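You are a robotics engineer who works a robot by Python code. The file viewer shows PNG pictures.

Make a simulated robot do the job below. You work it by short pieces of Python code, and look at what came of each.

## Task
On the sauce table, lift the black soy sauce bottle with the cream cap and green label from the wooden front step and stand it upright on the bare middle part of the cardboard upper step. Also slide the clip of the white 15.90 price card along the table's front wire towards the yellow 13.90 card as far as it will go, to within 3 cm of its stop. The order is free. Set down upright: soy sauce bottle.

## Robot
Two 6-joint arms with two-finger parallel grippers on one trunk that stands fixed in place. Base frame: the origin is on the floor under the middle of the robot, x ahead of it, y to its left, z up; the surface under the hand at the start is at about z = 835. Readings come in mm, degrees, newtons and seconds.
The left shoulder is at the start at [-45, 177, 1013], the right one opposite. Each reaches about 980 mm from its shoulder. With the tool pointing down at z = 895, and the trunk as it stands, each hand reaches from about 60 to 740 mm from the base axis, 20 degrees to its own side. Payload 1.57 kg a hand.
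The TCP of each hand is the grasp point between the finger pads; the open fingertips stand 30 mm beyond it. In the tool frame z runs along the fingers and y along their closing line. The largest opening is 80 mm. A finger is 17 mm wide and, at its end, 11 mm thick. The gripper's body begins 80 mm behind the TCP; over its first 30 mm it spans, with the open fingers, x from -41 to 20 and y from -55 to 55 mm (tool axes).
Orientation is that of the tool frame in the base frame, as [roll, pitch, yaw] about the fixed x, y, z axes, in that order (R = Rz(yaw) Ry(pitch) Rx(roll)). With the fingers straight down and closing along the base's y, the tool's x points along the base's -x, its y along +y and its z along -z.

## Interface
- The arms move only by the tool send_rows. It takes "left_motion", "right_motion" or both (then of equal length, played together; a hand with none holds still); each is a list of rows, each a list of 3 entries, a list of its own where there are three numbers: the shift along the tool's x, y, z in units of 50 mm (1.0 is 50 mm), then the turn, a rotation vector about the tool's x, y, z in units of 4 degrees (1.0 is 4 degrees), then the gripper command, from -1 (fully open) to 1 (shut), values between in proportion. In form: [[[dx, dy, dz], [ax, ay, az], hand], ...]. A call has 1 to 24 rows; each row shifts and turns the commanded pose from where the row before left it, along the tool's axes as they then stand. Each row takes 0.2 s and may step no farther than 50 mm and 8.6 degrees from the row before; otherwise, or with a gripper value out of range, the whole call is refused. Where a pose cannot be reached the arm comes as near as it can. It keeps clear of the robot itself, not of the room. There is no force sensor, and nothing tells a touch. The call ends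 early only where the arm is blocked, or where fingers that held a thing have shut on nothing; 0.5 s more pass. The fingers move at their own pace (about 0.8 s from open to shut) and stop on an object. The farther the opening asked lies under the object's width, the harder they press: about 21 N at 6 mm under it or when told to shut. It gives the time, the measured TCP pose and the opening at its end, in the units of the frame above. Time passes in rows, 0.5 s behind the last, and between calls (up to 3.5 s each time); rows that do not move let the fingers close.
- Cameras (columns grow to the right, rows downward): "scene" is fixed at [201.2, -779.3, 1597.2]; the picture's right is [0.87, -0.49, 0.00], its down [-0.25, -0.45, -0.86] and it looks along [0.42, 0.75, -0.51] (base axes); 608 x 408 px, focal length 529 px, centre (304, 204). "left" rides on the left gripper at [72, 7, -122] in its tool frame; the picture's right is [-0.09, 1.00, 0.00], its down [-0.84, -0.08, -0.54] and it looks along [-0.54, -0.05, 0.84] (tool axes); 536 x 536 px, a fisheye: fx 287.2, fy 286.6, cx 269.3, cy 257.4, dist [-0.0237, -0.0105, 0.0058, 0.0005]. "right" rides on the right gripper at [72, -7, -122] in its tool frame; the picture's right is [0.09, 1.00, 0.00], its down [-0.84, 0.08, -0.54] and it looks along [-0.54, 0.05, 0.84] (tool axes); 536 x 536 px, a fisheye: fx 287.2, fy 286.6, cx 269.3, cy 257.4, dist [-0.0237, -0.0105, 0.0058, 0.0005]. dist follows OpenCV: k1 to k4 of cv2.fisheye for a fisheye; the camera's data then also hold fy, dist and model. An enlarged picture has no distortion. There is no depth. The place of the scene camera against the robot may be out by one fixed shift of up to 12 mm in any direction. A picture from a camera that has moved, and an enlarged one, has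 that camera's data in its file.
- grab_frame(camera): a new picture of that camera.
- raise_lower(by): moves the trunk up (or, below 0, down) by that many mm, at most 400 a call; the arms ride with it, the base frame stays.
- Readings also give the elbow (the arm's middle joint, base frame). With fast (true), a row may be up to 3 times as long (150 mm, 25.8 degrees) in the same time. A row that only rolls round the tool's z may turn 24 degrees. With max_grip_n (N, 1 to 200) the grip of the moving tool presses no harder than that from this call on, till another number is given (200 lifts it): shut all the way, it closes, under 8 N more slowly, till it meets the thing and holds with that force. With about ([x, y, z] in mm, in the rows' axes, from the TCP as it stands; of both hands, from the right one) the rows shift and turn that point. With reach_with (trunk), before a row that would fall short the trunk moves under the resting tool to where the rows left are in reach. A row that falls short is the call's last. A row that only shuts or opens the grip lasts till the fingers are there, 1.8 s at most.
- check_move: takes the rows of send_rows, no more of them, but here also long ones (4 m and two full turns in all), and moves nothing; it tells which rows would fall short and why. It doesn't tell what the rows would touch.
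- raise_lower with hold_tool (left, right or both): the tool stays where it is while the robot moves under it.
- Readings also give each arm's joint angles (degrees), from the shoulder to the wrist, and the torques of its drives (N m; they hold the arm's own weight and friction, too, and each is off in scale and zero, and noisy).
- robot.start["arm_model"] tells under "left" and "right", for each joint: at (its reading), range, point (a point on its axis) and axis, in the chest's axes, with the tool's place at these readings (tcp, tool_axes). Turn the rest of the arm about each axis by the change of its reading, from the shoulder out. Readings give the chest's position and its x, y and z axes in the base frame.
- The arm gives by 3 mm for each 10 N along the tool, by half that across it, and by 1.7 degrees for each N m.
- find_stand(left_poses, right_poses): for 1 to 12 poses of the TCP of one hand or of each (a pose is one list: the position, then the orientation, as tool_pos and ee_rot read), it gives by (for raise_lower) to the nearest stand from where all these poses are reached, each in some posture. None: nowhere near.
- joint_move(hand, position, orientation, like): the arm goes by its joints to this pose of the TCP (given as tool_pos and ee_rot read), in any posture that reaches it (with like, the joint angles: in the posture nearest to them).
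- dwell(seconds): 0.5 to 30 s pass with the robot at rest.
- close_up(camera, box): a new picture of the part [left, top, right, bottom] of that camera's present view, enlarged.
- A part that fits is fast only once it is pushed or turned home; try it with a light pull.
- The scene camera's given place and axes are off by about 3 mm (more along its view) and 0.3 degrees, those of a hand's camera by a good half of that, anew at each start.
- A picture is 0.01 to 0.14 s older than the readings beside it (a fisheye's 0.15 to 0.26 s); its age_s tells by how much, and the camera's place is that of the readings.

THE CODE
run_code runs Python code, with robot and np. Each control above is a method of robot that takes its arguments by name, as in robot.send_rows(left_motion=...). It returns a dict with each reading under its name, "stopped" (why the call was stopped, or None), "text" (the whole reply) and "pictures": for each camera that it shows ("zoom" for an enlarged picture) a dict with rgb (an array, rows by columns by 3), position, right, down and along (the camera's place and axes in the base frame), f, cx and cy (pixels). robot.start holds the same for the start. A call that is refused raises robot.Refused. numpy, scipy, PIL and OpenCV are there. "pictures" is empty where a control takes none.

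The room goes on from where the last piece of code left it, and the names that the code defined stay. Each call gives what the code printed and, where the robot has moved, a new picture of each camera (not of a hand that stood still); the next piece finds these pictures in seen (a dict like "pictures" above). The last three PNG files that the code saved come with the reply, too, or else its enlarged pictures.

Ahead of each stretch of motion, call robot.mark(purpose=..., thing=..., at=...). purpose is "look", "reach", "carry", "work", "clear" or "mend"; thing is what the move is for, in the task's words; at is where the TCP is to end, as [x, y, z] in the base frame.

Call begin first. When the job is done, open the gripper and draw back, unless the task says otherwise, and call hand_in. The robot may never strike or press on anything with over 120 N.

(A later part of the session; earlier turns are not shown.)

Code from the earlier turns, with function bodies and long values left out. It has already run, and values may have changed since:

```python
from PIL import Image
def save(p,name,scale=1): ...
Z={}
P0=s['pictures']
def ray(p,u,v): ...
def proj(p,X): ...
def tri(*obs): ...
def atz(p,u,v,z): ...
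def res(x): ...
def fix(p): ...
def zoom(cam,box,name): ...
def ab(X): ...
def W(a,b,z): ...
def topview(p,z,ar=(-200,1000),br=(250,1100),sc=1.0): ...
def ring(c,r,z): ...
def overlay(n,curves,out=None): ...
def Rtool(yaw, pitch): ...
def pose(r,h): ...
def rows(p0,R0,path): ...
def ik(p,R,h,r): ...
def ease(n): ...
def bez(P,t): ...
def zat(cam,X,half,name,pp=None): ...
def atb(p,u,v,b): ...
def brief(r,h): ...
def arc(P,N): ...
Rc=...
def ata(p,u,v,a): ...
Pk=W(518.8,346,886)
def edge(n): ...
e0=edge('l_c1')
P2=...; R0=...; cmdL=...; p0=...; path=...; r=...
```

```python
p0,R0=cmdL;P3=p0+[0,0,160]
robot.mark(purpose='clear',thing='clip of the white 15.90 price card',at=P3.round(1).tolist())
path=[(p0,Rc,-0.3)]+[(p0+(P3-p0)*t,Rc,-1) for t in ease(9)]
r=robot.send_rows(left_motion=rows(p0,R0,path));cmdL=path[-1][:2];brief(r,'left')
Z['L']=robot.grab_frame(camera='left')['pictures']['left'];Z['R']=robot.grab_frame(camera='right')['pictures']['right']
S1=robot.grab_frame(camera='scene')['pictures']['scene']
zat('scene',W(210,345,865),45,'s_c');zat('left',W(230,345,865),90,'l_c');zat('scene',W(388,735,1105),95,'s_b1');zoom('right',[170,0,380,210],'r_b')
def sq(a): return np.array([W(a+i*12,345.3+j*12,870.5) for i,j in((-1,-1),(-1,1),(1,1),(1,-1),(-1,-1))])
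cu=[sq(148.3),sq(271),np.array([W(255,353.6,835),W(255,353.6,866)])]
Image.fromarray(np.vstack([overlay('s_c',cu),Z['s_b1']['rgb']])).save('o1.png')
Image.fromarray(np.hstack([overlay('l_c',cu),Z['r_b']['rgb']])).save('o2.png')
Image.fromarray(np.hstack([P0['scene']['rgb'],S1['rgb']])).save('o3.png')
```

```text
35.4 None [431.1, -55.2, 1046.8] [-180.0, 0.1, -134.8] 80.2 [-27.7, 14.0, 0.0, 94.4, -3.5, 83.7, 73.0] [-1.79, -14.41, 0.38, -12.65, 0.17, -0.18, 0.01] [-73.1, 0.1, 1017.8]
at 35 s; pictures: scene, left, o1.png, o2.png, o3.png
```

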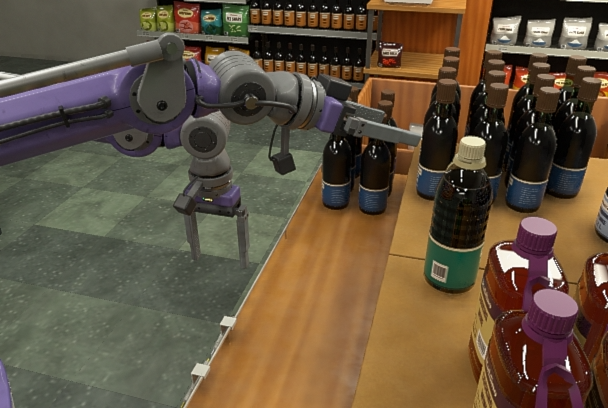

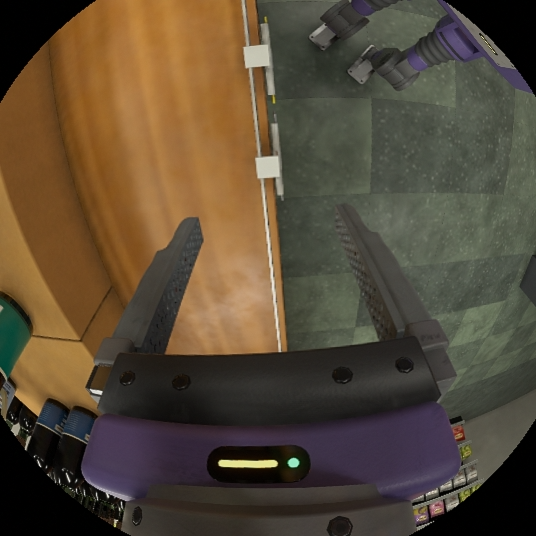

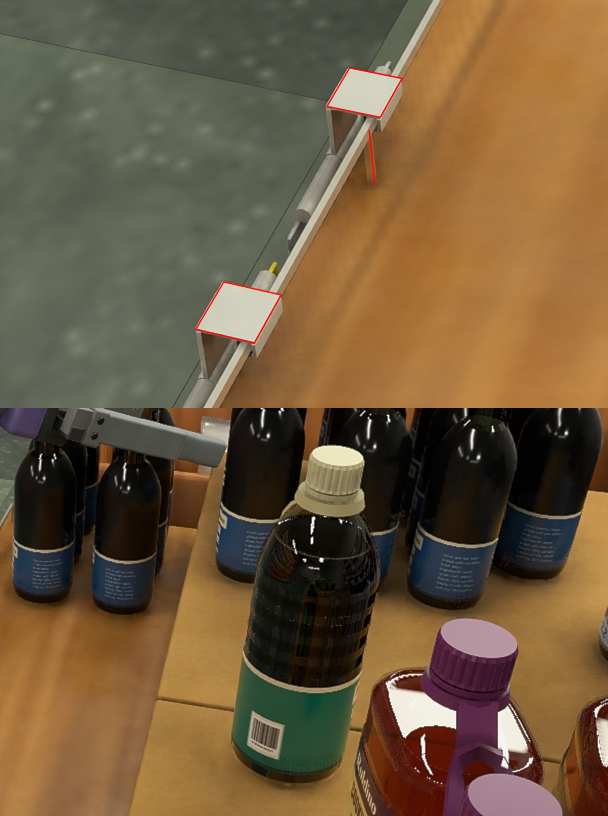

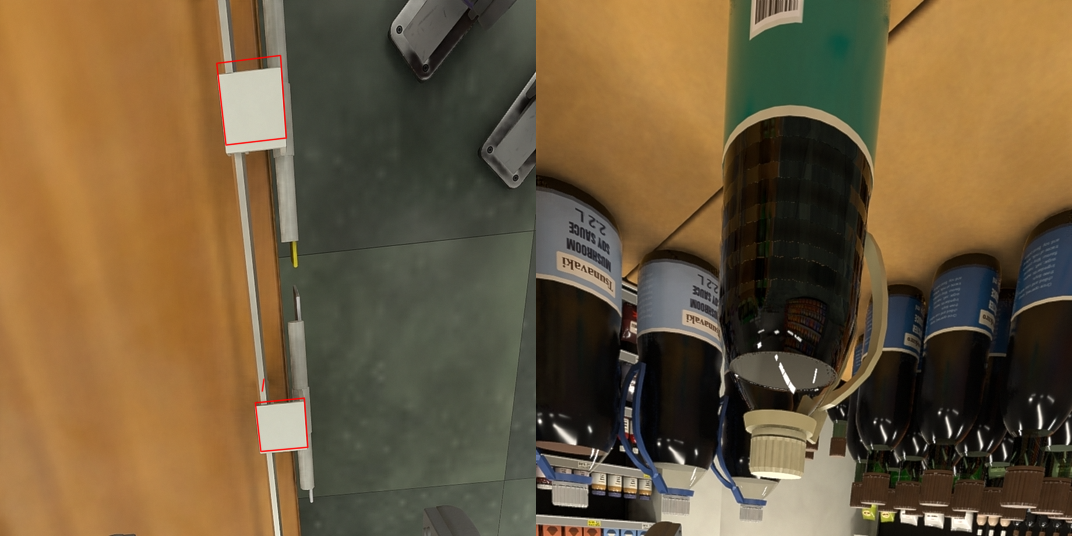

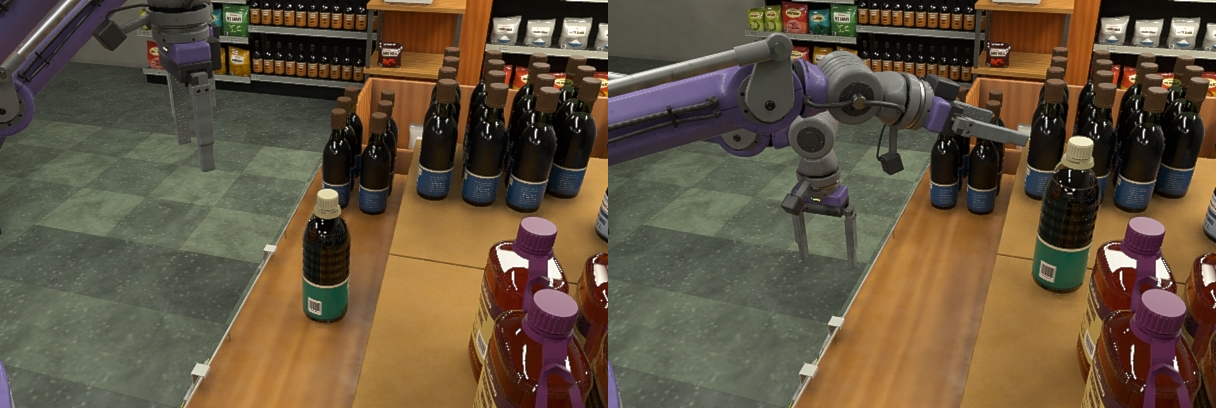

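Request:
hand_in()

```text
Handed in.
```

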